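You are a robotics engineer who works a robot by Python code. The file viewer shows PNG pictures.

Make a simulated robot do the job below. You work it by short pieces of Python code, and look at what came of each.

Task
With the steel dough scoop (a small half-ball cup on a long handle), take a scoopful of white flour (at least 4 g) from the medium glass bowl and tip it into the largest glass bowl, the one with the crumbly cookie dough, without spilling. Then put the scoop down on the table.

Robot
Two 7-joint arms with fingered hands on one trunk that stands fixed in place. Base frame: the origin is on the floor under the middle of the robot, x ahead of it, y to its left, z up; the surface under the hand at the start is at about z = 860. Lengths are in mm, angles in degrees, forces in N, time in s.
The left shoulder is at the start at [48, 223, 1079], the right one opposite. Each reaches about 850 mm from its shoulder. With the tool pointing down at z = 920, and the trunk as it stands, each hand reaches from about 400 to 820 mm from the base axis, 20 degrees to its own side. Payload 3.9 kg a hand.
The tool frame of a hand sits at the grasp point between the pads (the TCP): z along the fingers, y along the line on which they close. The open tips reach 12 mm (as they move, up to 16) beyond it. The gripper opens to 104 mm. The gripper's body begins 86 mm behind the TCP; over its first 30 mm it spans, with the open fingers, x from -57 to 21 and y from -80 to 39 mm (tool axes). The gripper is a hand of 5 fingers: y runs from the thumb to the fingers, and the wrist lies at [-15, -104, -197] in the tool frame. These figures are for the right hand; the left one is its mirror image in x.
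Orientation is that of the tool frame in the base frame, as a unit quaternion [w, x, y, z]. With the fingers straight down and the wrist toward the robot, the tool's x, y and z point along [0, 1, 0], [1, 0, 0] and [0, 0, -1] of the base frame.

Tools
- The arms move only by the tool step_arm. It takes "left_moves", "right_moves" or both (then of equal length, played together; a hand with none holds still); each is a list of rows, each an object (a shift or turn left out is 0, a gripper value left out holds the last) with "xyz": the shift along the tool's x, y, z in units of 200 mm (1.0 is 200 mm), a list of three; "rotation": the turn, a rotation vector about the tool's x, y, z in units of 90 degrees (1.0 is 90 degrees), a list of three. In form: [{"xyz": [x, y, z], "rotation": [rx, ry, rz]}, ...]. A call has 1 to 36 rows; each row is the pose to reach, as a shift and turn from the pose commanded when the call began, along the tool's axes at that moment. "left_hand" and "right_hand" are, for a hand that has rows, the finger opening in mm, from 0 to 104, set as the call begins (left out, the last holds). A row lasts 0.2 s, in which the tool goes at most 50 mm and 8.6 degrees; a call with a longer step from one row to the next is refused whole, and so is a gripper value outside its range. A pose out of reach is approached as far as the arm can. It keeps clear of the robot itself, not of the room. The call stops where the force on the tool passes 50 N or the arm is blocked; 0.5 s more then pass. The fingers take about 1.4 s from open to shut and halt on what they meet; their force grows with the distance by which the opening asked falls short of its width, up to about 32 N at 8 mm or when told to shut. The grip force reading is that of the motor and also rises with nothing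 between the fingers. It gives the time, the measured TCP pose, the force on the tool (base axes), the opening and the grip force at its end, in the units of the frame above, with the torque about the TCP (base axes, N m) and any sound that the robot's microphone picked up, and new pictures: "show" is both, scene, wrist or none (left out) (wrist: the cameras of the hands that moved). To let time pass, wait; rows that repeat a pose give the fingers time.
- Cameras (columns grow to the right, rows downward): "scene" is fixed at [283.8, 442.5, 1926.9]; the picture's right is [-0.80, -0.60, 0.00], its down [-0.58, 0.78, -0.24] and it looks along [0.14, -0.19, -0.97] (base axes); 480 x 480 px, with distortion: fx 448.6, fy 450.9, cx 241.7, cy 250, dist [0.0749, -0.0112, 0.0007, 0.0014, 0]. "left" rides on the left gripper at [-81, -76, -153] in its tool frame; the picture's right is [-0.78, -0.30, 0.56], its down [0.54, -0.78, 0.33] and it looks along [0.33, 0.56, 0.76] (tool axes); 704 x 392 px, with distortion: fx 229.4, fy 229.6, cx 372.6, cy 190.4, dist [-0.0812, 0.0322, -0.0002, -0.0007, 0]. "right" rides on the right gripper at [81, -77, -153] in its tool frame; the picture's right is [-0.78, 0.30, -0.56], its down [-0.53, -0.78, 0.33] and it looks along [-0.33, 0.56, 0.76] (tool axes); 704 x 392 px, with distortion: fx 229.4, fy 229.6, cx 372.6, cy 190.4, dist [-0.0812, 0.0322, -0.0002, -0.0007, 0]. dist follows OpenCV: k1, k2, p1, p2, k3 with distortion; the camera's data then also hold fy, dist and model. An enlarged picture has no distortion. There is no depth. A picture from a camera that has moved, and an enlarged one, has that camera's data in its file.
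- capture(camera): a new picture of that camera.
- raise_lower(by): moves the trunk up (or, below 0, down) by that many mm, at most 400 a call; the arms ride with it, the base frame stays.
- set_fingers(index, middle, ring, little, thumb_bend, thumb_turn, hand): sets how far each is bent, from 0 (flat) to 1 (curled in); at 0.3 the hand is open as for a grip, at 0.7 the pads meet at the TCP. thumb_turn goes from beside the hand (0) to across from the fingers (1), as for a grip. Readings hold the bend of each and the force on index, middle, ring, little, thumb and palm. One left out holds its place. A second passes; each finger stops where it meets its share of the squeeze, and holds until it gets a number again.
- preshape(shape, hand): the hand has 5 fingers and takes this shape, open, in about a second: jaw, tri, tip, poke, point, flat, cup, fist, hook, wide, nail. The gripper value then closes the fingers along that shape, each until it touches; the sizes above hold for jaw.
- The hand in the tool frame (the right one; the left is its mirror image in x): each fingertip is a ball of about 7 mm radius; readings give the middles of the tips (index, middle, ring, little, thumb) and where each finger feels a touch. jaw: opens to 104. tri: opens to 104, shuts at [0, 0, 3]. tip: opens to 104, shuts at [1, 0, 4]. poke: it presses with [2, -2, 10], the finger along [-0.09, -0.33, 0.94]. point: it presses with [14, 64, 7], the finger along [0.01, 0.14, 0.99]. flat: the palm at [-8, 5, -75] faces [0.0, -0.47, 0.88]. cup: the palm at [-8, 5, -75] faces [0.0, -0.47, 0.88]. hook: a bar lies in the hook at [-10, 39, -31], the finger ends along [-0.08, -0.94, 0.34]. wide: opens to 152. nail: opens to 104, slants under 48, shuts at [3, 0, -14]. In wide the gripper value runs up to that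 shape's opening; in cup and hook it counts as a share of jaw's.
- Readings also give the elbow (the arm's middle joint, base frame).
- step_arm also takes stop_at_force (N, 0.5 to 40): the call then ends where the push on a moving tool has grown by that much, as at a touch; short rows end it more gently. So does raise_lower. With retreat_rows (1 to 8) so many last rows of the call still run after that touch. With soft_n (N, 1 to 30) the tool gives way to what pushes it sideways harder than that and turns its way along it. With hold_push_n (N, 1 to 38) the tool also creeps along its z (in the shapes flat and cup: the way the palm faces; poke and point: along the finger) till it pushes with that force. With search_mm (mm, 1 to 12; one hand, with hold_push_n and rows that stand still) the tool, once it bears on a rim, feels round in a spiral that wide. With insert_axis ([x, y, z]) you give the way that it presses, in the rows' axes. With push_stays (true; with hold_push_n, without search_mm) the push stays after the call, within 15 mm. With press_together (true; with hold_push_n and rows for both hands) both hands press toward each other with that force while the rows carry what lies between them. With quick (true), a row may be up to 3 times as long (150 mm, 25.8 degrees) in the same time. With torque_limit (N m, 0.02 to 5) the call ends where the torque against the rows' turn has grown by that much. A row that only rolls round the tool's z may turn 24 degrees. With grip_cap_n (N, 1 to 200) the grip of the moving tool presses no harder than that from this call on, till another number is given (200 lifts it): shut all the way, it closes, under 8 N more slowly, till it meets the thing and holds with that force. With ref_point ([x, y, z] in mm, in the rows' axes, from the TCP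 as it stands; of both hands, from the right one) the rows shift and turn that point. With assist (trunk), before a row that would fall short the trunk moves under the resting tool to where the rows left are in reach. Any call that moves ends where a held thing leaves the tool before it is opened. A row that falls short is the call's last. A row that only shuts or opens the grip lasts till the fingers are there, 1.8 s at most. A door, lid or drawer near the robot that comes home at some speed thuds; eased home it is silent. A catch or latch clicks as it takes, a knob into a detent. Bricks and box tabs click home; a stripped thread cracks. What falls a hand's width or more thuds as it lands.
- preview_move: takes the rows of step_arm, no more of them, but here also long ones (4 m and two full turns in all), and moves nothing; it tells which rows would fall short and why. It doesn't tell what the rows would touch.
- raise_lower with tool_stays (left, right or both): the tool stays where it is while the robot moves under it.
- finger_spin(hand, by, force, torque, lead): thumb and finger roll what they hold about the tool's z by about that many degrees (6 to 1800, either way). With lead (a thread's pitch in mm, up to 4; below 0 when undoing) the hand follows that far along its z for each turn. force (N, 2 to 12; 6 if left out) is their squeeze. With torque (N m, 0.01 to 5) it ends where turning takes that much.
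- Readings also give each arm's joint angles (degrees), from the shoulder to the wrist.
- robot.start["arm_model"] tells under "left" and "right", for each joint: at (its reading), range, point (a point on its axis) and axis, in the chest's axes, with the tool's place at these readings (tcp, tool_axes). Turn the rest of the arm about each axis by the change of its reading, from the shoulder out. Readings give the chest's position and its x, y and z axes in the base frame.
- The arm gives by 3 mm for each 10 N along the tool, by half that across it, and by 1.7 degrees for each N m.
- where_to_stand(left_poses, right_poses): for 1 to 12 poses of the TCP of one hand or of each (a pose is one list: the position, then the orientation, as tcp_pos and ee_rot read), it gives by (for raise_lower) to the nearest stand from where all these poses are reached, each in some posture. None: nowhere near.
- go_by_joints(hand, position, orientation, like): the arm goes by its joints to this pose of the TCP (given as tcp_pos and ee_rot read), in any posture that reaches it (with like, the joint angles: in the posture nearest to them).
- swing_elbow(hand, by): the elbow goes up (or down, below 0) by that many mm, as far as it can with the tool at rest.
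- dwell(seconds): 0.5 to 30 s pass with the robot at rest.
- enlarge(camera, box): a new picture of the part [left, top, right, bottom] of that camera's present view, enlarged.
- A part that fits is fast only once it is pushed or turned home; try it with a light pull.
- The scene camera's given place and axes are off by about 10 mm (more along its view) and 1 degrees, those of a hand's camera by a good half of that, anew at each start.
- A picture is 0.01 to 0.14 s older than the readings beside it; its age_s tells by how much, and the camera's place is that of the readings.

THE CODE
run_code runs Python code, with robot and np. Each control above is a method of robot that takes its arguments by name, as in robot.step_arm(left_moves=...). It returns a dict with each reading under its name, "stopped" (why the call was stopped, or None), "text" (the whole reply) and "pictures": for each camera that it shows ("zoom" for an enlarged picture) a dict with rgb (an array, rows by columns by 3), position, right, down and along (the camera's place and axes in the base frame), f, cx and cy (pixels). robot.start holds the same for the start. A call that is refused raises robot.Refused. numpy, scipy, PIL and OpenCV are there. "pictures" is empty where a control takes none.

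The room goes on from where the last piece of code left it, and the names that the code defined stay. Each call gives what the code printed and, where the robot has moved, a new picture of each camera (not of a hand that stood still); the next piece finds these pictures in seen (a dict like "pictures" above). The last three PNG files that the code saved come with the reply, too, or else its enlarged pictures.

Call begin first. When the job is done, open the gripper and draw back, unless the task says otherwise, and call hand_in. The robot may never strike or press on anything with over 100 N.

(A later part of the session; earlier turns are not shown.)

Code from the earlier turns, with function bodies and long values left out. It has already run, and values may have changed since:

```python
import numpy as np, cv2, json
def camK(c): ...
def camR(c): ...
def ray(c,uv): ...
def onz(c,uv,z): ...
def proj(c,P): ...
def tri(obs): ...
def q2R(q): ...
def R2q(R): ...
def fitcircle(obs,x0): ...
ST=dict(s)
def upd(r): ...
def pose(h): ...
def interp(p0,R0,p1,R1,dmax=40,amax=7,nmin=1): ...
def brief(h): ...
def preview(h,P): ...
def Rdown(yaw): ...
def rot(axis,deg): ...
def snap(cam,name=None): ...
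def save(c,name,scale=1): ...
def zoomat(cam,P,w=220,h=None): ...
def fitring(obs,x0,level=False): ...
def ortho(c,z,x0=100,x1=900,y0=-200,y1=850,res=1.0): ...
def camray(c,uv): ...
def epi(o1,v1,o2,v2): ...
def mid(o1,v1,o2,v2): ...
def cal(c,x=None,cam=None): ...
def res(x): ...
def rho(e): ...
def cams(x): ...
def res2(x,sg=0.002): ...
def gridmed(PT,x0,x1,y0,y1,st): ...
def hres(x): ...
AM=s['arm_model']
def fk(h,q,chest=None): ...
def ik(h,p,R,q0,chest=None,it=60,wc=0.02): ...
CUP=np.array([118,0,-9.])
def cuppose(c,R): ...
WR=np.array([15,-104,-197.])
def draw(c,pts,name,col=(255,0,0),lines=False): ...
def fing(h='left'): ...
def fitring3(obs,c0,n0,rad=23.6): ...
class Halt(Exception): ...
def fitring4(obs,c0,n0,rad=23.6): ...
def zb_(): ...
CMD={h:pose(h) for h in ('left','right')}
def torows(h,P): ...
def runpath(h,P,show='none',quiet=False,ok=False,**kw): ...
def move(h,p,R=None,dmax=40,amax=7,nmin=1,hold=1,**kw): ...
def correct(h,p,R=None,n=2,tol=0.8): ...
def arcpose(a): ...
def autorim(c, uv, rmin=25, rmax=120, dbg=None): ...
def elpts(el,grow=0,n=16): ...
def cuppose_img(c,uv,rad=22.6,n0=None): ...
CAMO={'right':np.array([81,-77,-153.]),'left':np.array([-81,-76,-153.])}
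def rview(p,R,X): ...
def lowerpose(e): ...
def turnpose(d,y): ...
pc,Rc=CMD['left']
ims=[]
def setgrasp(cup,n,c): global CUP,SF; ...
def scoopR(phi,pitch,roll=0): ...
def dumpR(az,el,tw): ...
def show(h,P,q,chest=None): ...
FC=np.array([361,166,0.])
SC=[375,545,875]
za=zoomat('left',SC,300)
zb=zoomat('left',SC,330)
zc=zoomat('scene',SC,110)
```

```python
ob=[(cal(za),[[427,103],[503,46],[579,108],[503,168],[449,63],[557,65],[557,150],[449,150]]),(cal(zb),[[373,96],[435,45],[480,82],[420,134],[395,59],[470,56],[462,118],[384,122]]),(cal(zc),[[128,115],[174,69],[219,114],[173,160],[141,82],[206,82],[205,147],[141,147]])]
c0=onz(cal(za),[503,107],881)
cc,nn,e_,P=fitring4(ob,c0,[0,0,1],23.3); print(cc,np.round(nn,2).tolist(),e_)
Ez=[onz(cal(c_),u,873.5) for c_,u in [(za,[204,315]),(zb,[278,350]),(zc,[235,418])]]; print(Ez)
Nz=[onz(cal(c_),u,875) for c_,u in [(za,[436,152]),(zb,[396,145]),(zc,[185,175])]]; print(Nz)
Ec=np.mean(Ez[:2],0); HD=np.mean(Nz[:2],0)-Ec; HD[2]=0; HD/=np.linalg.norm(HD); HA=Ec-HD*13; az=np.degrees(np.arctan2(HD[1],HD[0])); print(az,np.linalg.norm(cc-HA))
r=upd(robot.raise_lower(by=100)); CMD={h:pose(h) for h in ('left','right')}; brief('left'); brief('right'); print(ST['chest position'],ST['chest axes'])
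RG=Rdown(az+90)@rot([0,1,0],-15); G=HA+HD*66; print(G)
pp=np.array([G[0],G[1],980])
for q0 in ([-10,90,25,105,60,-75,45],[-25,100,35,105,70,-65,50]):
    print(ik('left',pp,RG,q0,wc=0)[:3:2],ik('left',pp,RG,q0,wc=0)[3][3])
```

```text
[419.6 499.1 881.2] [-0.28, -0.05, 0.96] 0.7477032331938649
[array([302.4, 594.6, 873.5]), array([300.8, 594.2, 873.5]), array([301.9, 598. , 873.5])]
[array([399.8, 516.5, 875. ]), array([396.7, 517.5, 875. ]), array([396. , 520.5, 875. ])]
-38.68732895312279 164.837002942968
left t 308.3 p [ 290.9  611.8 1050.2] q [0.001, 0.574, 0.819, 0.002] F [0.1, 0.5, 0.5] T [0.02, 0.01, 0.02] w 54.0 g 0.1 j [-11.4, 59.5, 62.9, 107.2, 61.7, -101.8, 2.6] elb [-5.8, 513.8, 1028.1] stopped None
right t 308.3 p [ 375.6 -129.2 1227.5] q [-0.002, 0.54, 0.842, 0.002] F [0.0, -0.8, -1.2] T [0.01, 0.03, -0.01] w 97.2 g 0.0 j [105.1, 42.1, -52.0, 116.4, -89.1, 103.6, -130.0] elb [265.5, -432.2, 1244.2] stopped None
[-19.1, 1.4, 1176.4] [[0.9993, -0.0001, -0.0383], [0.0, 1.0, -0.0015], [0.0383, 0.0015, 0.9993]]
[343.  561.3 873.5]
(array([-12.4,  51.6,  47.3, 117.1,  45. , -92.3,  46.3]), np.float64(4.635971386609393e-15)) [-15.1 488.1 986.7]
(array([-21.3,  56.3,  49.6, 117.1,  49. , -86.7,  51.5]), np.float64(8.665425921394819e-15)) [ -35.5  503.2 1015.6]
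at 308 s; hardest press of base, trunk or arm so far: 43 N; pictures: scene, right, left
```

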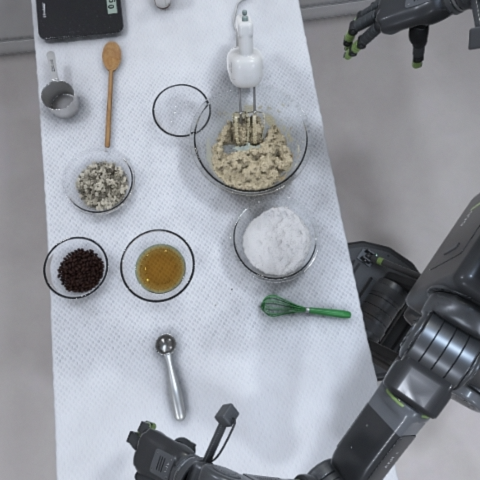

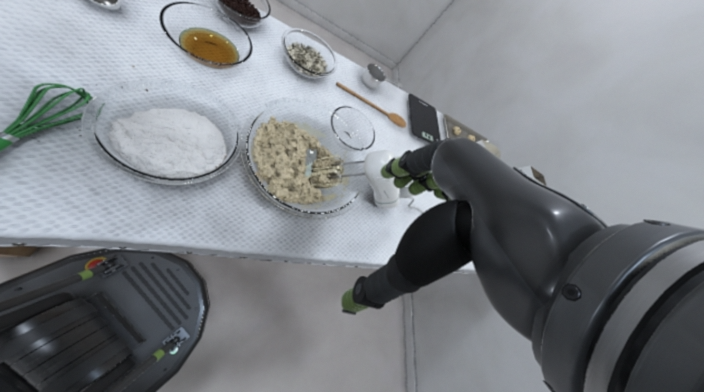

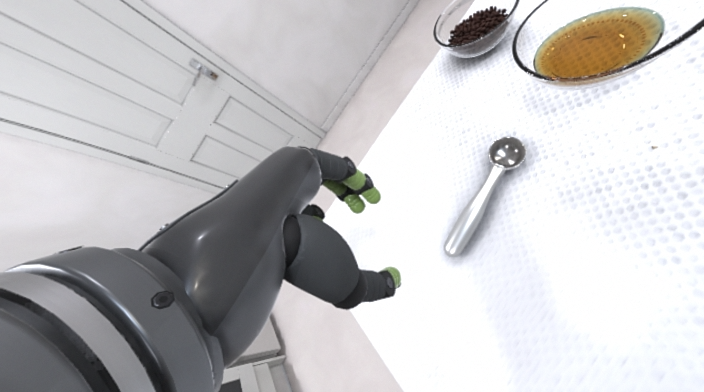

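```python
RG=rot(HD,6)@Rdown(az+90)@rot([0,1,0],-20); print(np.round(RG,2).tolist())
def postures(h,p,R,n=60,seed=0):
    rg=np.array(AM[h]['range']); rs=np.random.RandomState(seed); out=[]
    for k in range(n):
        q,e1,e2,pts=ik(h,p,R,rg[:,0]+(rg[:,1]-rg[:,0])*rs.rand(7),wc=0,it=40)
        if e1+e2<0.5: out.append((round(pts[3][2]),q.round().astype(int).tolist(),pts[3].round().tolist()))
    return sorted(out)
for o in postures('left',np.array([G[0],G[1],980]),RG): print(o)
```

```text
[[-0.71, 0.62, 0.33], [0.62, 0.78, -0.14], [-0.34, 0.1, -0.93]]
(899, [21, 22, 56, 121, -161, 106, -170], [128.0, 362.0, 899.0])
(899, [21, 23, 56, 121, 19, -106, 10], [125.0, 363.0, 899.0])
(899, [22, 22, 56, 121, 18, -107, 9], [130.0, 361.0, 899.0])
(899, [23, 21, 56, 121, -162, 107, -172], [135.0, 357.0, 899.0])
(901, [24, 20, 57, 121, 16, -107, 6], [143.0, 352.0, 901.0])
(902, [26, 19, 57, 121, 14, -108, 4], [152.0, 347.0, 902.0])
(907, [7, 32, 52, 121, 31, -99, 25], [55.0, 407.0, 907.0])
(910, [5, 33, 51, 121, -148, 98, -153], [46.0, 413.0, 910.0])
(913, [33, 15, 60, 121, 8, -110, -5], [187.0, 326.0, 913.0])
(918, [35, 14, 62, 121, 5, -110, -8], [199.0, 319.0, 918.0])
(923, [-1, 37, 51, 121, 36, -94, 33], [20.0, 431.0, 923.0])
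(935, [42, 11, 65, 121, -1, -110, -16], [228.0, 303.0, 935.0])
(941, [-8, 41, 51, 121, -140, 90, -141], [-8.0, 450.0, 941.0])
(948, [-10, 43, 51, 121, 41, -88, 41], [-17.0, 456.0, 948.0])
(948, [170, 137, -129, 121, 41, -88, 41], [-16.0, 455.0, 948.0])
(954, [47, 9, 68, 121, -7, -110, -22], [252.0, 290.0, 954.0])
(993, [57, 5, 73, 121, 164, 108, 146], [289.0, 271.0, 993.0])
(1019, [63, 4, 77, 121, 159, 106, 140], [305.0, 263.0, 1019.0])
(1022, [63, 4, 77, 121, -21, -105, -41], [307.0, 262.0, 1022.0])
(1054, [-42, 58, 59, 121, -129, 69, -120], [-85.0, 508.0, 1054.0])
(1090, [77, 1, 86, 121, -31, -99, -54], [336.0, 250.0, 1090.0])
(1109, [-62, 62, 69, 121, 53, -60, 68], [-98.0, 521.0, 1109.0])
(1121, [-66, 63, 71, 121, -127, 58, -111], [-99.0, 523.0, 1121.0])
(1121, [114, 117, -109, 121, -127, 58, -111], [-99.0, 523.0, 1121.0])
(1124, [113, 117, -108, 121, 53, -57, 70], [-99.0, 523.0, 1124.0])
(1168, [95, 115, -97, 121, -126, 51, -104], [-100.0, 527.0, 1168.0])
(1170, [91, 2, 95, 121, -40, -90, -67], [347.0, 251.0, 1170.0])
(1170, [91, 2, 95, 121, 140, 90, 113], [347.0, 251.0, 1170.0])
(1212, [99, 3, 100, 121, 136, 84, 107], [344.0, 256.0, 1212.0])
(1216, [100, 3, 100, 121, 136, 83, 106], [344.0, 257.0, 1216.0])
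(1224, [101, 3, 101, 121, -45, -82, -75], [343.0, 258.0, 1224.0])
(1301, [116, 7, 110, 121, -50, -70, -87], [317.0, 281.0, 1301.0])
(1341, [23, 125, -56, 121, 34, -22, 122], [-31.0, 501.0, 1341.0])
(1358, [129, 13, 117, 121, 127, 58, 83], [278.0, 311.0, 1358.0])
(1367, [13, 129, -53, 121, 19, -19, 142], [-5.0, 487.0, 1367.0])
(1372, [11, 130, -53, 121, -164, 18, -34], [1.0, 484.0, 1372.0])
(1393, [3, 134, -51, 121, -5, -18, 172], [31.0, 467.0, 1393.0])
(1393, [3, 134, -51, 121, -5, -18, 172], [31.0, 467.0, 1393.0])
(1393, [3, 134, -51, 121, -5, -18, 172], [31.0, 467.0, 1393.0])
(1398, [141, 19, 123, 121, 127, 47, 72], [226.0, 347.0, 1398.0])
(1403, [-2, 137, -51, 121, 164, 18, 6], [49.0, 457.0, 1403.0])
(1403, [-2, 137, -51, 121, 164, 18, 6], [49.0, 457.0, 1403.0])
(1403, [-2, 137, -51, 121, 164, 18, 6], [49.0, 457.0, 1403.0])
(1404, [-3, 137, -51, 121, -17, -19, -172], [52.0, 456.0, 1404.0])
(1408, [-5, 139, -51, 121, -23, -19, -165], [61.0, 450.0, 1408.0])
(1419, [-14, 144, -51, 121, -39, -24, -143], [102.0, 426.0, 1419.0])
(1421, [156, 29, 127, 121, 132, 33, 55], [153.0, 395.0, 1421.0])
at 308 s; hardest press of base, trunk or arm so far: 43 N; pictures: none, as the robot has not moved
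```

```python
def safe(h,P,step=4,zmin=990,**kw):
    for i in range(0,len(P),step):
        runpath(h,P[i:i+step],quiet=True,**kw)
        if ST[h+'_elbow'][2]<zmin:
            print('elbow low',ST[h+'_elbow']); upd(robot.swing_elbow(hand=h,by=100)); print(' ->',ST[h+'_elbow'])
            if ST[h+'_elbow'][2]<zmin: raise Halt('elbow')
    brief(h)
upd(robot.swing_elbow(hand='left',by=120)); brief('left')
pc,Rc=CMD['left']
safe('left',interp(pc,Rc,np.array([G[0],G[1],990]),RG,dmax=25,amax=5))
upd(robot.swing_elbow(hand='left',by=80)); brief('left')
pc,Rc=CMD['left']
safe('left',interp(pc,Rc,np.array([G[0],G[1],900]),RG,dmax=15))
upd(robot.dwell(seconds=0.5))
g1=zoomat('left',[G[0]+20,G[1]-15,880],320);draw(g1,[HA+HD*t for t in range(0,170,11)],'a')
```

```text
left t 312.4 p [ 289.4  610.9 1052.5] q [0.0, 0.574, 0.819, 0.002] F [0.0, -0.4, -0.3] T [-0.01, 0.0, -0.01] w 54.0 g 0.0 j [-66.7, 65.9, 92.0, 107.2, 80.0, -76.4, 11.6] elb [-86.6, 529.7, 1132.5] stopped None
left t 314.8 p [344.5 560.6 991.4] q [0.18, 0.333, 0.926, -0.009] F [0.4, 0.3, 0.0] T [0.01, -0.01, 0.02] w 54.0 g 0.1 j [-45.9, 59.7, 62.8, 121.1, 52.5, -68.9, 61.4] elb [-84.7, 515.2, 1067.2] stopped None
left t 316.0 p [343.6 561.9 991.7] q [0.18, 0.336, 0.925, -0.01] F [0.1, -0.2, -1.0] T [0.02, 0.0, 0.01] w 54.0 g 0.0 j [-64.8, 63.4, 72.8, 121.1, 54.5, -60.4, 68.3] elb [-96.6, 522.6, 1118.9] stopped None
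left t 318.9 p [346.3 560.9 903.5] q [0.18, 0.336, 0.925, -0.01] F [-0.9, 0.8, 1.0] T [-0.02, 0.04, -0.01] w 54.0 g 0.2 j [-47.3, 56.9, 48.1, 117.6, 41.5, -55.0, 66.4] elb [-98.6, 507.2, 1057.0] stopped None
at 320 s; hardest press of base, trunk or arm so far: 43 N; pictures: scene, left, a.png
```

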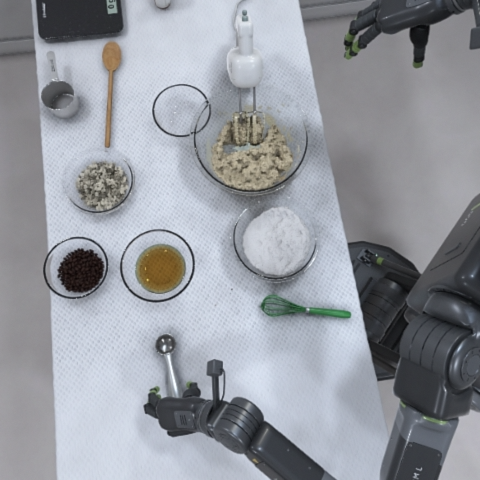

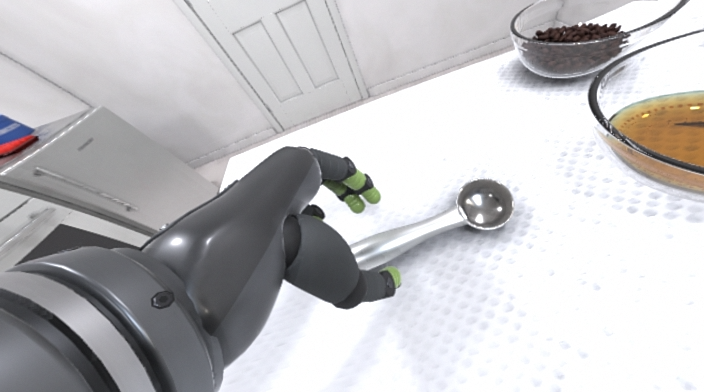

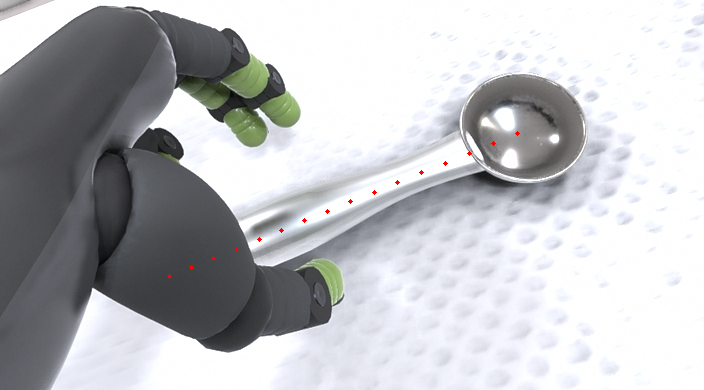

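```python
GT=np.array([G[0],G[1],873.0])-RG@[0,0,3.3]; print(GT)
pc,Rc=CMD['left']
move('left',GT+[0,0,8],RG,dmax=8,left_hand=40,hold=2)
move('left',GT,RG,dmax=2,hold=3,stop_at_force=4,ok=True); fing()
correct('left',GT); fing()
move('left',CMD['left'][0],nmin=5,left_hand=0,grip_cap_n=14); fing()
BOX=[290,110,590,320]
i0=zb_(); save(i0,'a')
```

```text
[341.9 561.7 876.1]
left t 322.7 p [342.8 562.4 886.1] q [0.18, 0.336, 0.925, -0.01] F [1.3, 0.0, -0.5] T [0.0, -0.01, 0.03] w 39.8 g 0.0 j [-46.8, 55.7, 45.5, 116.7, 39.5, -52.9, 66.5] elb [-99.0, 500.2, 1051.6] stopped None
left t 324.2 p [342.  560.9 876.4] q [0.18, 0.336, 0.925, -0.01] F [-0.2, -0.1, -0.6] T [0.0, 0.0, -0.04] w 40.3 g 0.1 j [-46.1, 55.2, 43.4, 116.2, 37.9, -51.8, 67.1] elb [-101.0, 500.3, 1048.3] stopped None
[0.0, 0.0, 0.0, 0.0, 0.0, 0.0] [[-7.1, 26.3, 4.5], [8.4, 27.1, 3.9], [24.7, -6.7, -54.7], [37.0, -8.0, -62.1], [0.6, -28.2, 3.7]] [[-9.0, -15.1, -4.9], None, None, None, None] [0.55, 0.55, 0.95, 0.96, 0.54, 1.0]
left t 326.0 p [343.8 561.1 874.6] q [0.18, 0.336, 0.925, -0.01] F [0.1, 0.2, 0.5] T [-0.01, 0.01, 0.03] w 40.3 g 0.1 j [-45.8, 55.4, 43.1, 115.8, 37.9, -51.6, 67.1] elb [-99.5, 500.2, 1047.9] stopped None
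[0.0, 0.0, 0.0, 0.0, 0.0, 0.0] [[-7.1, 26.3, 4.5], [8.4, 27.1, 3.9], [24.7, -6.7, -54.7], [37.0, -8.0, -62.1], [0.6, -28.2, 3.7]] [[-9.0, -15.1, -4.9], None, None, None, None] [0.55, 0.55, 0.95, 0.96, 0.54, 1.0]
left t 328.4 p [343.9 560.8 874.5] q [0.18, 0.335, 0.925, -0.01] F [-0.1, 0.7, 0.3] T [-0.02, -0.04, 0.01] w 20.8 g 13.9 j [-45.8, 55.3, 43.1, 115.9, 37.8, -51.6, 67.1] elb [-99.5, 500.2, 1047.9] stopped None
[7.1, 5.5, 0.0, 0.1, 12.0, 0.0] [[-9.1, 15.5, 3.3], [9.2, 16.8, 4.5], [24.1, -6.9, -63.4], [36.1, -6.7, -69.7], [-0.3, -18.8, 3.1]] [[-8.2, 12.4, 3.5], [8.1, 12.0, 0.3], None, None, [-0.3, -14.1, 1.6]] [0.63, 0.63, 1.0, 1.0, 0.61, 1.0]
at 328 s; hardest press of base, trunk or arm so far: 43 N; pictures: scene, left, a.png
```

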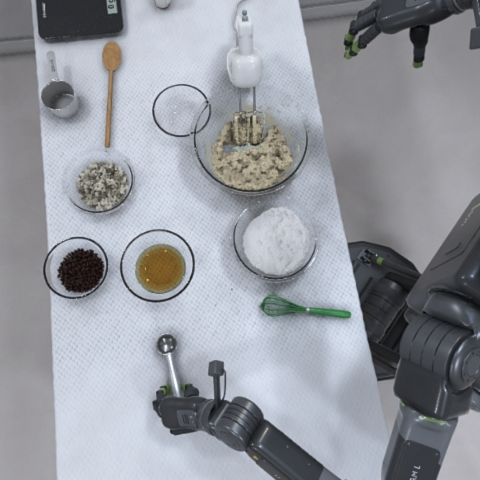

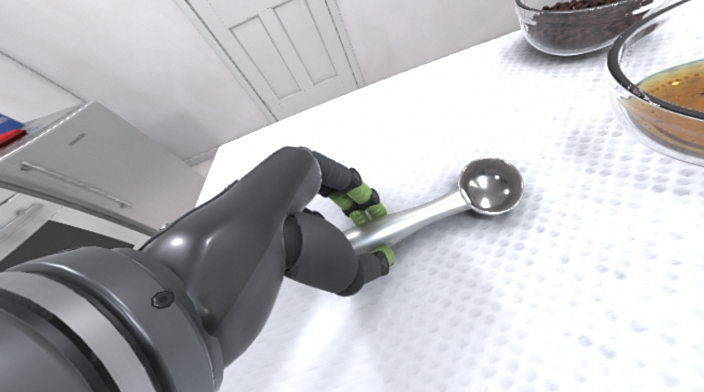

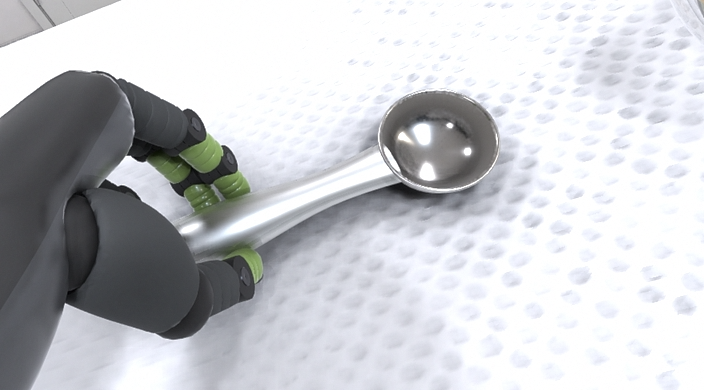

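```python
for lb,rb in ((0.92,0.96),(0.88,0.93),(0.85,0.91),(0.83,0.89),(0.81,0.88)):
    r=upd(robot.set_fingers(little=lb,ring=rb,hand='left')); fing()
    f=ST['left_finger forces']
    if max(f[2],f[3])>0.35: break
upd(robot.dwell(seconds=1)); fing()
i1=zb_(); save(i1,'a')
```

```text
[7.4, 5.6, 0.1, 0.0, 12.5, 0.0] [[-9.1, 15.5, 3.3], [9.2, 16.8, 4.5], [25.0, -8.3, -60.9], [35.8, -8.4, -64.8], [-1.0, -18.1, 3.6]] [[-8.2, 11.9, 4.3], [8.2, 12.0, 0.8], None, None, [0.3, -14.0, 1.7]] [0.63, 0.63, 0.99, 0.98, 0.61, 1.0]
[7.3, 5.6, 0.1, 0.1, 12.5, 0.1] [[-9.1, 15.5, 3.3], [9.2, 16.8, 4.5], [24.6, -11.4, -56.1], [36.6, -9.4, -59.6], [-1.0, -18.1, 3.6]] [[-8.3, 11.9, 4.4], [7.7, 11.9, 0.5], None, None, [-0.2, -14.2, 2.2]] [0.63, 0.63, 0.96, 0.95, 0.61, 1.0]
[7.2, 5.6, 0.1, 0.0, 12.5, 0.0] [[-9.1, 15.5, 3.3], [9.2, 16.8, 4.5], [25.4, -14.5, -49.8], [34.9, -12.0, -53.8], [-1.0, -18.1, 3.6]] [[-8.3, 12.3, 3.6], [8.0, 12.2, 1.3], None, None, [0.0, -14.0, 2.5]] [0.63, 0.63, 0.93, 0.92, 0.61, 1.0]
[7.3, 5.6, 0.0, 0.1, 12.3, 0.0] [[-9.1, 15.5, 3.3], [9.2, 16.8, 4.5], [24.0, -15.7, -43.7], [35.3, -11.7, -49.1], [-1.0, -18.1, 3.6]] [[-7.9, 12.3, 4.2], [8.0, 12.4, 1.1], None, None, [0.3, -13.5, 2.3]] [0.63, 0.63, 0.9, 0.89, 0.61, 1.0]
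[7.3, 5.5, 0.1, 0.0, 12.5, 0.0] [[-9.1, 15.5, 3.3], [9.2, 16.8, 4.5], [23.7, -16.4, -38.4], [33.8, -12.4, -44.7], [-1.0, -18.1, 3.6]] [[-7.8, 12.3, 4.3], [7.6, 11.3, 0.9], None, None, [0.2, -13.3, 1.9]] [0.63, 0.63, 0.88, 0.87, 0.61, 1.0]
[7.3, 5.6, 0.0, 0.0, 12.4, 0.0] [[-9.1, 15.5, 3.3], [9.2, 16.8, 4.5], [23.7, -16.4, -38.4], [33.8, -12.4, -44.7], [-1.0, -18.1, 3.6]] [[-8.5, 12.2, 3.6], [7.4, 11.9, 0.9], None, None, [-0.9, -14.9, 1.9]] [0.63, 0.63, 0.88, 0.87, 0.61, 1.0]
at 336 s; hardest press of base, trunk or arm so far: 43 N; pictures: scene, a.png
```

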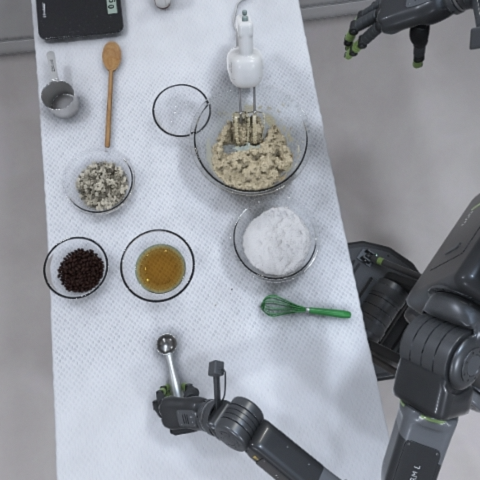

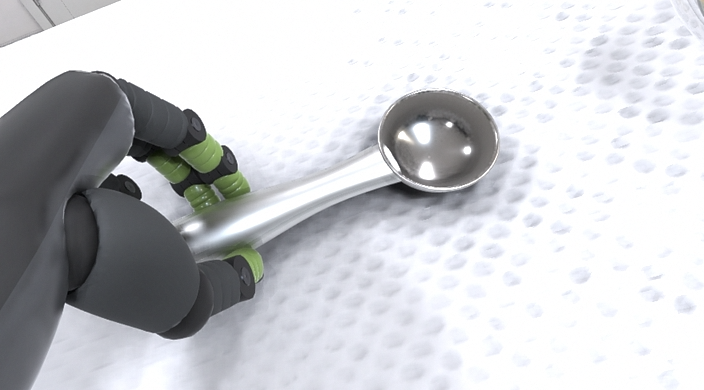

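```python
for k in range(6):
    r=upd(robot.set_fingers(little=0.77,ring=0.83,hand='left')); fing()
    f=ST['left_finger forces']
    if max(f[2],f[3])>0.3: break
i1=zb_(); save(i1,'a')
```

```text
[5.7, 7.0, 7.0, 0.0, 11.1, 0.0] [[-9.1, 17.2, 4.2], [9.2, 16.8, 4.5], [25.4, -15.6, -32.2], [34.8, -10.7, -37.5], [-1.4, -17.8, 2.5]] [[-8.1, 11.8, 4.1], [8.0, 12.5, 1.7], [28.5, 0.6, -17.7], None, [-0.1, -13.2, 1.9]] [0.62, 0.62, 0.85, 0.84, 0.61, 1.0]
at 339 s; hardest press of base, trunk or arm so far: 43 N; pictures: scene, a.png
```

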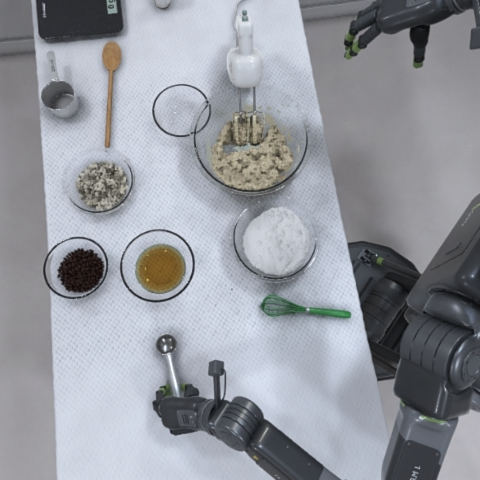

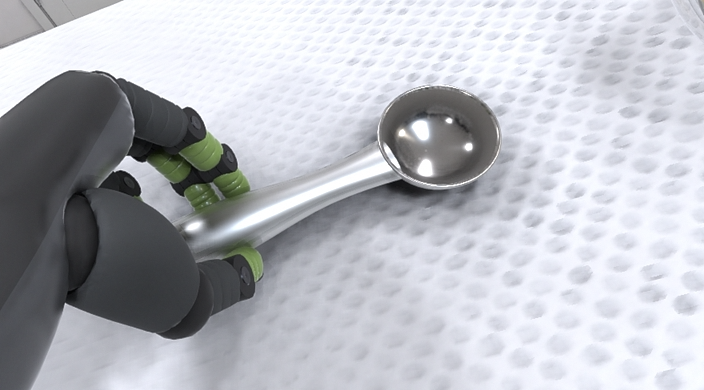

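```python
pc,Rc=CMD['left']
move('left',pc+[0,0,25],Rc,dmax=4,hold=2); fing()
i0=zb_(); save(i0,'a')
upd(robot.dwell(seconds=4)); print(ST['left_mean force']); fing()
i1=zb_(); save(i1,'b')
```

```text
left t 342.7 p [342.2 560.1 900.5] q [0.18, 0.335, 0.925, -0.009] F [0.0, 0.4, -2.0] T [-0.04, 0.03, 0.05] w 21.1 g 13.5 j [-48.0, 56.3, 48.4, 118.2, 41.2, -54.8, 66.4] elb [-101.1, 502.7, 1058.2] stopped None
[6.0, 5.9, 2.8, 0.0, 11.2, 0.0] [[-10.0, 16.8, 4.3], [7.8, 17.8, 5.2], [24.4, -14.5, -26.4], [35.8, -7.9, -30.0], [-1.4, -17.8, 2.5]] [[-8.8, 13.0, 4.2], [8.1, 14.3, 1.3], [28.1, 1.2, -14.7], None, [-0.9, -12.7, 1.4]] [0.62, 0.61, 0.83, 0.81, 0.61, 1.0]
[-0.06, -0.09, -1.07]
[6.0, 5.7, 2.7, 0.1, 11.1, 0.1] [[-10.0, 16.8, 4.3], [7.8, 17.8, 5.2], [24.4, -14.5, -26.4], [35.8, -7.9, -30.0], [-1.4, -17.8, 2.5]] [[-9.4, 13.1, 3.6], [7.9, 14.2, 2.3], [27.5, 0.6, -14.8], None, [-0.2, -12.4, 1.0]] [0.62, 0.61, 0.83, 0.81, 0.61, 1.0]
at 347 s; hardest press of base, trunk or arm so far: 43 N; pictures: scene, left, a.png, b.png
```

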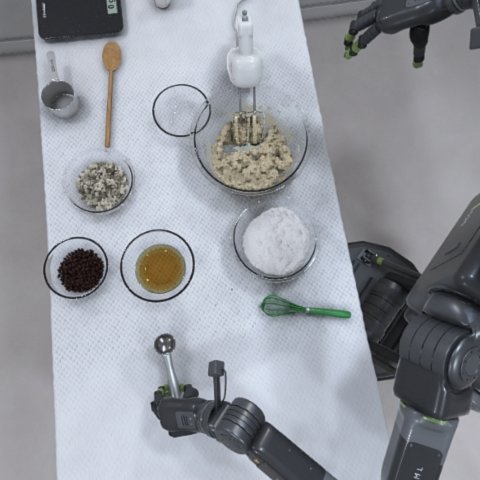

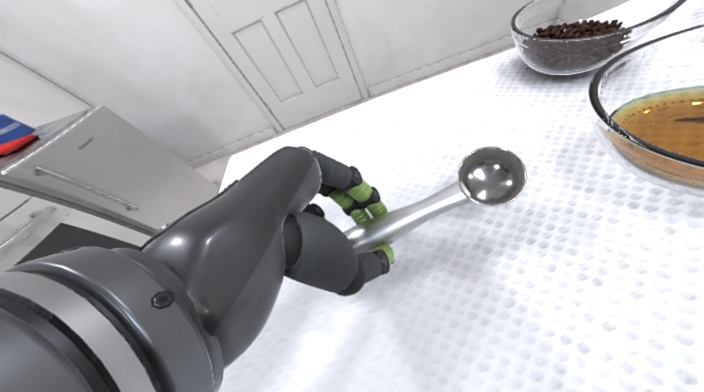

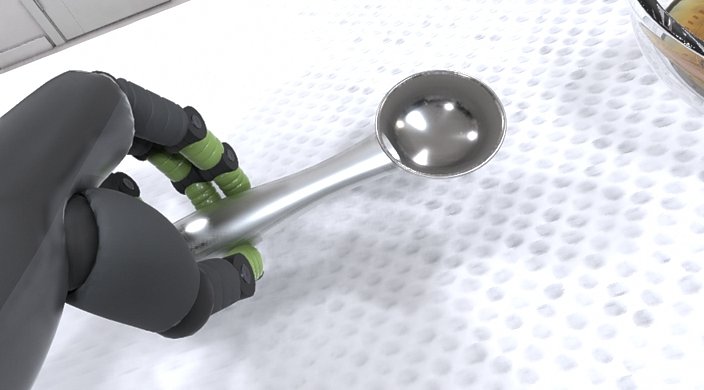

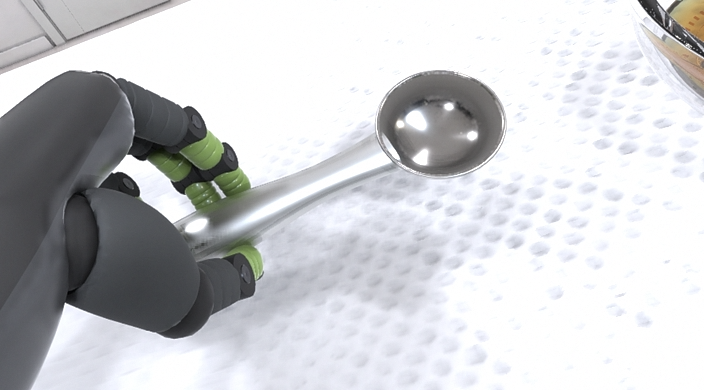

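```python
r=upd(robot.set_fingers(little=0.795,ring=0.835,hand='left')); fing()
pc,Rc=CMD['left']
safe('left',interp(pc,Rc,pc+[20,-20,140],Rc,dmax=25)); fing()
pc,Rc=CMD['left']
Rt=Rdown(0)@rot([0,1,0],-12)
safe('left',interp(pc,Rc,np.array([430,380,1050.]),Rt,dmax=25,amax=6)); fing()
move('right',[370,-20,1130],Rdown(35),hold=3)
pm,Rm=pose('left'); cw=pm+Rm@[-100,0,15]
za=zoomat('left',cw,200); zb=zoomat('right',cw+[20,40,0],180); zc=zoomat('scene',cw,80)
save(za,'a');save(zb,'b');save(zc,'c')
```

```text
[6.0, 5.9, 3.1, 0.0, 11.2, 0.1] [[-10.0, 16.8, 4.3], [7.8, 17.8, 5.2], [24.3, -14.9, -27.1], [36.2, -8.0, -27.0], [-1.4, -17.8, 2.5]] [[-9.3, 13.2, 5.1], [7.1, 14.0, 1.0], [27.6, 1.1, -14.7], None, [-0.4, -12.8, 2.3]] [0.62, 0.61, 0.83, 0.79, 0.61, 1.0]
left t 351.9 p [ 362.1  540.9 1040.9] q [0.18, 0.335, 0.925, -0.009] F [0.5, 0.4, -1.0] T [0.02, 0.04, 0.01] w 21.1 g 12.8 j [-44.5, 66.8, 66.6, 122.3, 55.8, -76.1, 66.1] elb [-55.6, 530.5, 1092.8] stopped None
[6.3, 5.9, 2.4, 0.0, 11.6, 0.1] [[-9.6, 17.7, 3.9], [7.8, 17.8, 5.2], [24.9, -14.8, -26.3], [36.2, -8.0, -27.0], [-1.4, -17.8, 2.5]] [[-8.7, 13.2, 4.0], [8.8, 13.9, 2.1], [27.4, 1.0, -15.0], None, [-0.8, -12.0, 2.6]] [0.62, 0.61, 0.83, 0.79, 0.61, 1.0]
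left t 355.9 p [ 431.1  379.5 1053.2] q [0.073, 0.705, 0.702, -0.075] F [0.7, -0.1, -0.7] T [0.02, 0.01, 0.0] w 21.1 g 13.0 j [-42.2, 92.6, 55.8, 114.1, 88.6, -61.9, 31.8] elb [51.2, 549.9, 1192.2] stopped None
[6.3, 6.0, 2.4, 0.0, 11.6, 0.0] [[-9.6, 17.7, 3.9], [7.8, 17.8, 5.2], [24.9, -14.8, -26.3], [36.2, -8.0, -27.0], [-0.8, -16.6, 2.2]] [[-9.4, 12.8, 3.8], [9.2, 14.1, 1.6], [27.3, 0.4, -15.1], None, [-1.4, -11.6, 2.1]] [0.62, 0.61, 0.83, 0.79, 0.61, 1.0]
right t 357.4 p [ 370.8  -21.2 1131.3] q [0.001, 0.464, 0.886, 0.003] F [0.0, 0.7, 0.9] T [0.02, -0.04, 0.0] w 97.2 g 0.0 j [99.4, 31.1, -65.1, 122.6, -100.7, 90.2, -124.0] elb [304.7, -376.1, 1218.5] stopped None
at 358 s; hardest press of base, trunk or arm so far: 43 N; pictures: scene, right, left, a.png, b.png, c.png
```

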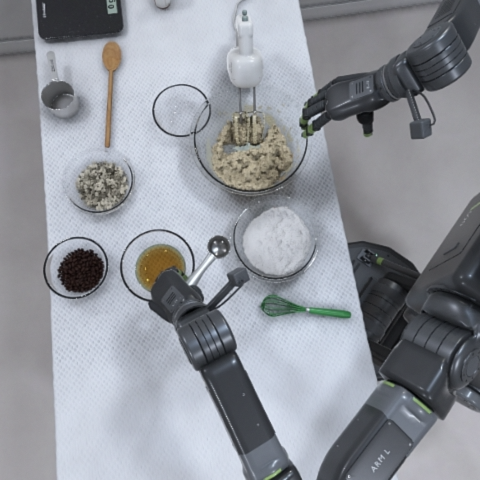

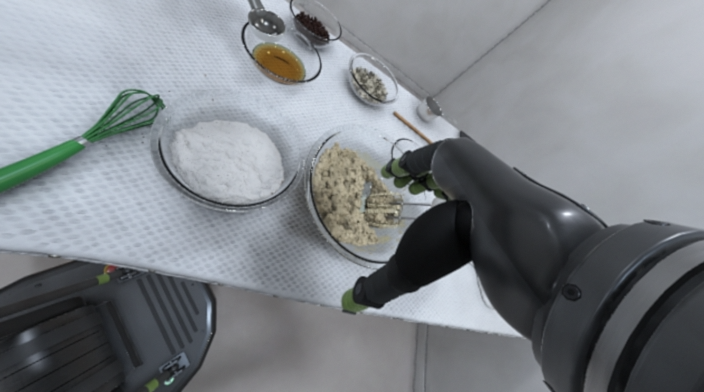

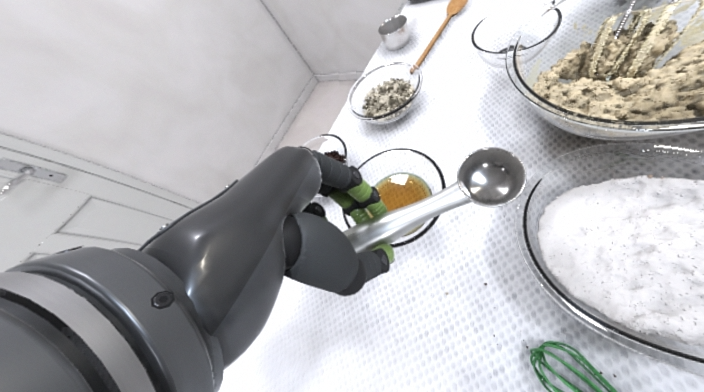

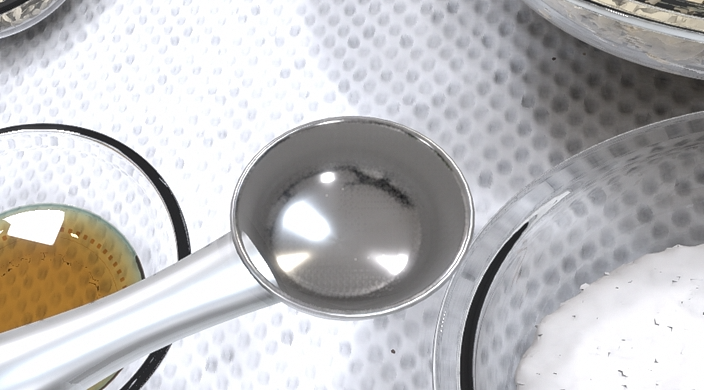

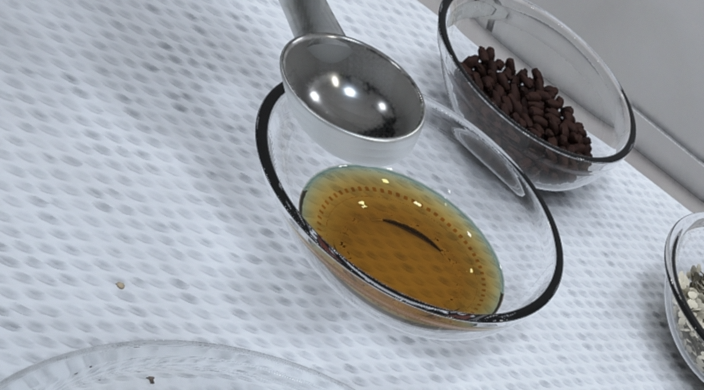

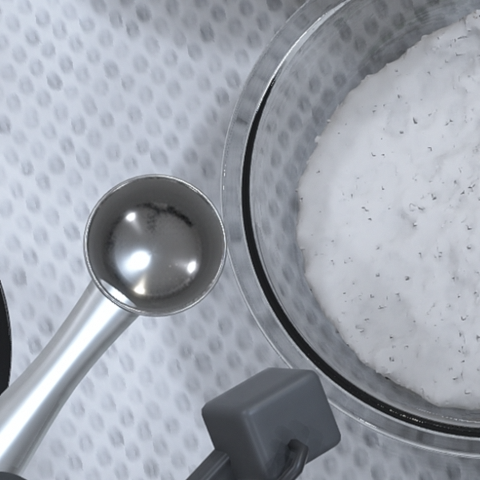

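```python
ob=[(cal(za),[[230,220],[355,116],[474,215],[352,319],[268,146],[437,143],[440,288],[266,291]]),
    (cal(zb),[[279,68],[318,34],[372,47],[425,105],[385,142],[318,121],[409,73],[288,94]]),
    (cal(zc),[[84,245],[156,174],[226,245],[156,316],[105,194],[205,194],[205,296],[105,295]])]
c0,_=tri([(cal(za),[352,217]),(cal(zb),[352,88]),(cal(zc),[155,245])]); print(c0,_)
for rad in (23.0,23.6):
  for o in (ob,ob[:2],[ob[0],ob[2]]):
    cc,nn,e_,P=fitring4(o,c0,[0,0,1],rad); print(rad,cc,np.round(nn,3).tolist(),round(e_,2),'tool',Rm.T@(cc-pm),np.round(Rm.T@nn,3).tolist())
cc,nn,e_,P=fitring4(ob,c0,[0,0,1],23.3)
draw(zb,P[::15],'a')
```

```text
[ 428.4  279.6 1054.7] [array([-6.2,  0.8]), array([ 0.1, -0.2]), array([ 3.5, -1.8])]
23.0 [ 428.7  279.6 1055.2] [-0.221, 0.028, 0.975] 0.93 tool [-96.9  -0.8  18.3] [-0.174, -0.223, -0.959]
23.0 [ 428.6  279.1 1055.5] [-0.22, 0.021, 0.975] 0.79 tool [-97.5  -1.   18.1] [-0.181, -0.222, -0.958]
23.0 [ 427.7  281.  1058.6] [-0.145, 0.149, 0.978] 0.55 tool [-96.3  -1.9  14.6] [-0.056, -0.148, -0.987]
23.6 [ 429.   279.7 1055. ] [-0.192, 0.035, 0.981] 0.55 tool [-96.8  -0.6  18.5] [-0.168, -0.195, -0.966]
23.6 [ 428.9  279.2 1055.3] [-0.19, 0.031, 0.981] 0.31 tool [-97.3  -0.7  18.3] [-0.172, -0.192, -0.966]
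23.6 [ 428.3  280.6 1057.3] [-0.089, 0.106, 0.99] 0.4 tool [-96.4  -1.3  16. ] [-0.099, -0.092, -0.991]
at 358 s; hardest press of base, trunk or arm so far: 43 N; pictures: a.png
```

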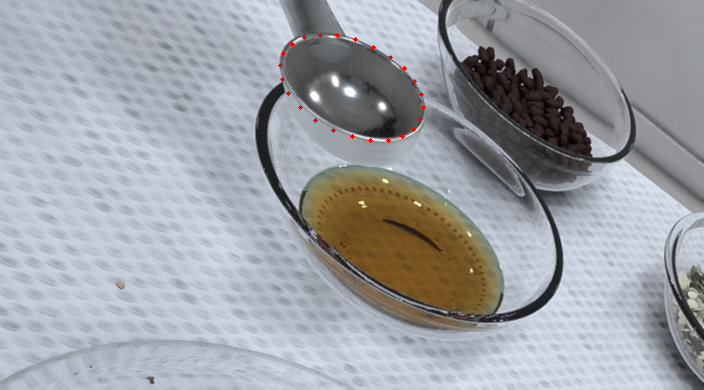

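```python
setgrasp([-97,-0.7,18.3],[-0.165,-0.185,-0.968],[-97,-0.7,23])
PHI=-135; dS=np.array([np.cos(np.radians(PHI)),np.sin(np.radians(PHI)),0]); F0=np.array([364,164,0.])
def sp_(t,z,pi,roll=0): return cuppose(F0+dS*t+[0,0,z],scoopR(PHI,pi,roll))
KEY=[(-35,1010,20),(-35,960,50),(-34,936,50),(-24,913,50),(-8,906,45),(8,907,36),(16,917,27),(16,945,20),(12,975,5),(10,1000,0)]
# sphere model, tool frame
def body():
    B=[]
    for s_,r_ in [(30,9),(45,8.5),(60,9),(75,11),(90,13),(105,13.5),(120,13.5),(135,13.5),(152,13)]:
        B.append((CUP+SF@[-s_,0,-8],r_,'handle'))
    B+= [(np.array(p_,float),9,'tip') for p_ in ([-9,17,4],[8,18,5],[-1,-17,3])]
    B+= [(np.array(p_,float),r_,'hand') for p_,r_ in (([-9,32,-20],11),([9,35,-22],11),([0,-32,-20],13),([-5,-35,-55],22),([25,15,-28],12),([38,12,-35],12),([-5,25,-65],20),([40,20,-70],20),([15,-20,-100],45),([15,-60,-145],42),([15,-104,-197],55))]
    B+= [(np.array([-81,-76,-153.])-np.array([0.33,0.56,0.76])*10,34,'cam')]
    return B
RIMS={'flour':([361,166.3,936],96,6.5),'dough':([543.5,14,963],133,8),'honey':([548,372,925],88,5)}
def clearance(p,R):
    out={}
    for c_,r_,nm in body()+[(CUP,24,'cup')]:
        X=p+R@c_
        for k,(cc,Rr,tr) in RIMS.items():
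            d_=np.hypot(np.linalg.norm(X[:2]-cc[:2])-Rr,X[2]-cc[2])-tr-r_
            if k not in out or d_<out[k][0]: out[k]=(round(d_),nm)
    return out
q=ST['left_joint angles']
for k in KEY:
    p,R=sp_(*k); q,e1,e2,pts=ik('left',p,R,q,wc=0.005)
    print(k,p.round(),clearance(p,R),q.round().astype(int).tolist(),round(e1+e2),pts[3].round(),pts[5].round())
preview('left',[sp_(*k) for k in KEY])
```

```text
(-35, 1010, 20) [ 453.  255. 1045.] {'flour': (65, 'cup'), 'dough': (79, 'cup'), 'honey': (107, 'handle')} [-45, 122, 53, 113, 96, -56, 8] 0 [ 168.  490. 1292.] [ 386.  283. 1257.]
(-35, 960, 50) [ 432.  233. 1037.] {'flour': (34, 'cup'), 'dough': (68, 'cup'), 'honey': (116, 'handle')} [-43, 134, 46, 136, 53, -67, 45] 0 [ 197.  448. 1333.] [ 293.  190. 1206.]
(-34, 936, 50) [ 431.  233. 1013.] {'flour': (24, 'handle'), 'dough': (72, 'cup'), 'honey': (101, 'handle')} [-46, 135, 44, 136, 48, -67, 49] 0 [ 210.  444. 1324.] [ 292.  189. 1182.]
(-24, 913, 50) [424. 226. 990.] {'flour': (16, 'handle'), 'dough': (60, 'hand'), 'honey': (93, 'handle')} [-50, 137, 43, 137, 43, -69, 54] 0 [ 226.  434. 1317.] [ 285.  182. 1159.]
(-8, 906, 45) [418. 219. 977.] {'flour': (14, 'handle'), 'dough': (54, 'hand'), 'honey': (89, 'handle')} [-50, 136, 43, 137, 46, -65, 54] 0 [ 225.  438. 1313.] [ 289.  186. 1157.]
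(8, 907, 36) [414. 215. 966.] {'flour': (10, 'handle'), 'dough': (51, 'hand'), 'honey': (78, 'handle')} [-49, 133, 42, 134, 53, -56, 50] 0 [ 213.  451. 1310.] [ 306.  203. 1162.]
(16, 917, 27) [414. 215. 963.] {'flour': (6, 'handle'), 'dough': (51, 'hand'), 'honey': (68, 'handle')} [-47, 131, 40, 129, 65, -47, 41] 0 [ 199.  462. 1309.] [ 328.  226. 1170.]
(16, 945, 20) [417. 218. 980.] {'flour': (19, 'handle'), 'dough': (58, 'hand'), 'honey': (70, 'handle')} [-43, 129, 38, 124, 82, -43, 27] 0 [ 184.  468. 1316.] [ 350.  247. 1192.]
(12, 975, 5) [424. 226. 985.] {'flour': (20, 'handle'), 'dough': (64, 'hand'), 'honey': (57, 'handle')} [-46, 125, 41, 113, 111, -43, 1] 0 [ 180.  482. 1295.] [ 396.  294. 1196.]
(10, 1000, 0) [ 426.  227. 1002.] {'flour': (36, 'handle'), 'dough': (73, 'hand'), 'honey': (65, 'handle')} [-47, 124, 44, 108, 120, -48, -5] 0 [ 178.  485. 1290.] [ 411.  308. 1210.]
every row is in reach
left fingertips at the last pose, as now bent (base frame): [[430.0, 206.0, 997.0], [442.0, 219.0, 993.0], [438.0, 254.0, 1027.0], [450.0, 257.0, 1024.0], [412.0, 237.0, 1004.0]]
at 360 s; hardest press of base, trunk or arm so far: 43 N; pictures: scene
```

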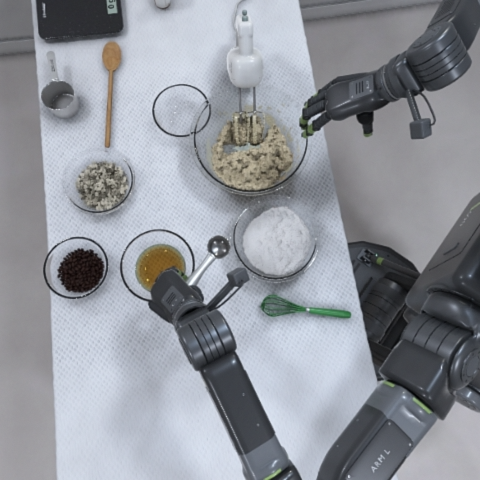

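```python
PINCH=np.array([0,0,2.]); NECK=CUP+SF@[-24,0,-7]; HAX=(PINCH-NECK)/np.linalg.norm(PINCH-NECK); print(SF.T@(PINCH-CUP))
def body():
    B=[(NECK+HAX*(s_-24),r_,'handle') for s_,r_ in [(30,9),(45,8.5),(60,9),(75,11),(90,13),(105,13.5),(120,13.5),(135,13.5),(152,13)]]
    B+= [(np.array(p_,float),9,'tip') for p_ in ([-9,17,4],[8,18,5],[-1,-17,3])]
    B+= [(np.array(p_,float),r_,'hand') for p_,r_ in (([-9,32,-20],11),([9,35,-22],11),([0,-32,-20],13),([-5,-35,-55],22),([25,15,-28],12),([38,12,-35],12),([-5,25,-65],20),([40,20,-70],20),([15,-20,-100],45),([15,-60,-145],42),([15,-104,-197],55))]
    B+= [(np.array([-81,-76,-153.])-np.array([0.33,0.56,0.76])*10,34,'cam')]
    return B
KEY=[(-35,1010,20),(-35,960,50),(-34,936,50),(-24,913,50),(-8,906,46),(8,907,39),(17,917,31),(17,945,21),(12,975,5),(10,1000,0)]
print([clearance(*sp_(*k))['flour'] for k in KEY])
DC=np.array([520,40,0.])
w_=WR-CUP; EL0=90-np.degrees(np.arccos(w_@SF[:,2]/np.linalg.norm(w_))); print(EL0)
DK=[(EL0,0,1003),(47,-30,1000),(39,-60,995),(29,-90,995),(18,-120,1005),(8,-150,1025),(1,-172,1042)]
for az_ in (105,118):
    print('az',az_); qq=q
    for el,tw,z in DK:
        p,R=cuppose(DC+[0,0,z],dumpR(az_,el,tw)); qq,e1,e2,pts=ik('left',p,R,qq,wc=0.005); n_=R@SF[:,2]
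        print(tw,p.round(),'tilt %.0f az %.0f'%(np.degrees(np.arccos(n_[2])),np.degrees(np.arctan2(n_[1],n_[0]))),clearance(p,R),qq.round().astype(int).tolist(),round(e1+e2),pts[3].round(),(p+R@CAMO['left']).round())
```

```text
[-98.4  -1.2  -0.4]
[(65, 'cup'), (34, 'cup'), (26, 'handle'), (21, 'handle'), (22, 'tip'), (19, 'tip'), (17, 'tip'), (25, 'tip'), (25, 'tip'), (41, 'tip')]
52.480821349067604
az 105
0 [ 537.  137. 1005.] tilt 0 az 100 {'flour': (79, 'tip'), 'dough': (15, 'tip'), 'honey': (107, 'handle')} [-56, 147, 49, 94, 104, -43, 48] 0 [ 267.  387. 1315.] [ 484.   91. 1180.]
-30 [ 571.  123. 1014.] tilt 20 az 168 {'flour': (94, 'cup'), 'dough': (30, 'handle'), 'honey': (137, 'handle')} [-59, 143, 51, 96, 94, -25, 29] 0 [ 263.  407. 1295.] [ 449.  113. 1158.]
-60 [ 587.  103. 1031.] tilt 43 az 156 {'flour': (92, 'cup'), 'dough': (46, 'tip'), 'honey': (170, 'hand')} [-55, 145, 38, 97, 82, 7, 20] 0 [ 259.  400. 1312.] [ 425.  148. 1116.]
-90 [ 580.   86. 1058.] tilt 67 az 146 {'flour': (92, 'cup'), 'dough': (70, 'hand'), 'honey': (145, 'hand')} [-63, 137, 45, 98, 73, 26, -4] 0 [ 254.  434. 1265.] [ 418.  183. 1062.]
-120 [ 551.   81. 1090.] tilt 93 az 137 {'flour': (34, 'cam'), 'dough': (66, 'cam'), 'honey': (101, 'cam')} [-65, 137, 40, 97, 68, 51, -27] 0 [ 255.  437. 1254.] [ 431.  205. 1013.]
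-150 [ 508.   82. 1113.] tilt 114 az 125 {'flour': (7, 'cam'), 'dough': (51, 'cam'), 'honey': (63, 'cam')} [-66, 139, 35, 96, 62, 71, -54] 0 [ 262.  429. 1254.] [461. 214. 986.]
-172 [ 476.   85. 1118.] tilt 126 az 111 {'flour': (17, 'cam'), 'dough': (41, 'cam'), 'honey': (50, 'cam')} [-66, 141, 30, 95, 58, 81, -76] 0 [ 270.  418. 1256.] [486. 214. 981.]
az 118
0 [ 514.  139. 1005.] tilt 0 az 109 {'flour': (66, 'tip'), 'dough': (15, 'tip'), 'honey': (109, 'handle')} [-52, 147, 47, 102, 93, -46, 73] 0 [ 256.  388. 1330.] [ 474.   82. 1180.]
-30 [ 551.  133. 1014.] tilt 20 az -179 {'flour': (93, 'hand'), 'dough': (29, 'handle'), 'honey': (123, 'handle')} [-53, 144, 45, 105, 69, -30, 66] 0 [ 251.  404. 1320.] [ 435.   95. 1158.]
-60 [ 572.  116. 1031.] tilt 43 az 169 {'flour': (92, 'cup'), 'dough': (44, 'tip'), 'honey': (163, 'hand')} [-62, 135, 53, 108, 28, -20, 71] 0 [ 245.  440. 1271.] [ 403.  124. 1116.]
-90 [ 568.   98. 1058.] tilt 67 az 159 {'flour': (92, 'cup'), 'dough': (69, 'hand'), 'honey': (161, 'hand')} [-66, 131, 51, 110, -53, -20, 120] 0 [ 237.  457. 1249.] [ 388.  156. 1062.]
-120 [ 541.   86. 1090.] tilt 93 az 150 {'flour': (54, 'cam'), 'dough': (67, 'cam'), 'honey': (127, 'hand')} [-65, 132, 42, 110, -89, -43, 127] 0 [ 238.  455. 1252.] [ 396.  181. 1013.]
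-150 [ 499.   79. 1113.] tilt 114 az 138 {'flour': (11, 'cam'), 'dough': (53, 'cam'), 'honey': (96, 'cam')} [-65, 134, 36, 110, -105, -59, 108] 0 [ 243.  450. 1252.] [423. 196. 986.]
-172 [ 467.   74. 1118.] tilt 126 az 124 {'flour': (-1, 'cam'), 'dough': (44, 'cam'), 'honey': (75, 'cam')} [-65, 136, 33, 109, -113, -67, 89] 0 [ 251.  442. 1252.] [448. 202. 981.]
at 360 s; hardest press of base, trunk or arm so far: 43 N; pictures: none, as the robot has not moved
```

```python
DK=[(EL0,0,1008),(47,-30,1003),(39,-60,998),(29,-90,1000),(18,-120,1015),(8,-150,1040),(1,-172,1058)]
for az_ in (100,108,116,124,132):
    print('az',az_)
    P=[sp_(10,1000,0)]+[cuppose(DC+[0,0,z],dumpR(az_,el,tw)) for el,tw,z in DK]
    r=robot.preview_move(left_moves=torows('left',P)); print(r['text'][:330])
    print([min(v[0] for v in clearance(*x).values()) for x in P])
```

```text
az 100
left hand would fall short: row 5, 6, 7, 8 (row 5: joint 1, 5 at its end (1 is at the shoulder); short by 29.0 mm and 28.0 degrees; another posture of the arm reaches the last pose; with assist the robot looks for a place from which the rows are in reach)
left fingertips at the last pose, as now bent (base frame): [[469.0, 70.0,
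[41, 21, 34, 50, 73, 42, 27, 40]
az 108
left hand would fall short: row 5 (row 5: joint 1 at its end (1 is at the shoulder); short by 25.0 mm and 22.0 degrees; another posture of the arm reaches the last pose; with assist the robot looks for a place from which the rows are in reach)
left fingertips at the last pose, as now bent (base frame): [[465.0, 63.0, 1127.0], [4
[41, 20, 33, 48, 73, 46, 19, 24]
az 116
every row is in reach
left fingertips at the last pose, as now bent (base frame): [[462.0, 55.0, 1127.0], [455.0, 59.0, 1143.0], [450.0, 107.0, 1146.0], [441.0, 106.0, 1155.0], [480.0, 85.0, 1137.0]]
[41, 20, 32, 47, 73, 58, 22, 15]
az 124
every row is in reach
left fingertips at the last pose, as now bent (base frame): [[460.0, 47.0, 1127.0], [453.0, 50.0, 1143.0], [441.0, 97.0, 1146.0], [432.0, 94.0, 1155.0], [474.0, 79.0, 1137.0]]
[41, 20, 32, 46, 73, 71, 34, 17]
az 132
every row is in reach
left fingertips at the last pose, as now bent (base frame): [[460.0, 39.0, 1127.0], [452.0, 41.0, 1143.0], [434.0, 86.0, 1146.0], [425.0, 81.0, 1155.0], [469.0, 73.0, 1137.0]]
[41, 20, 31, 45, 73, 71, 53, 30]
at 362 s; hardest press of base, trunk or arm so far: 43 N; pictures: scene
```

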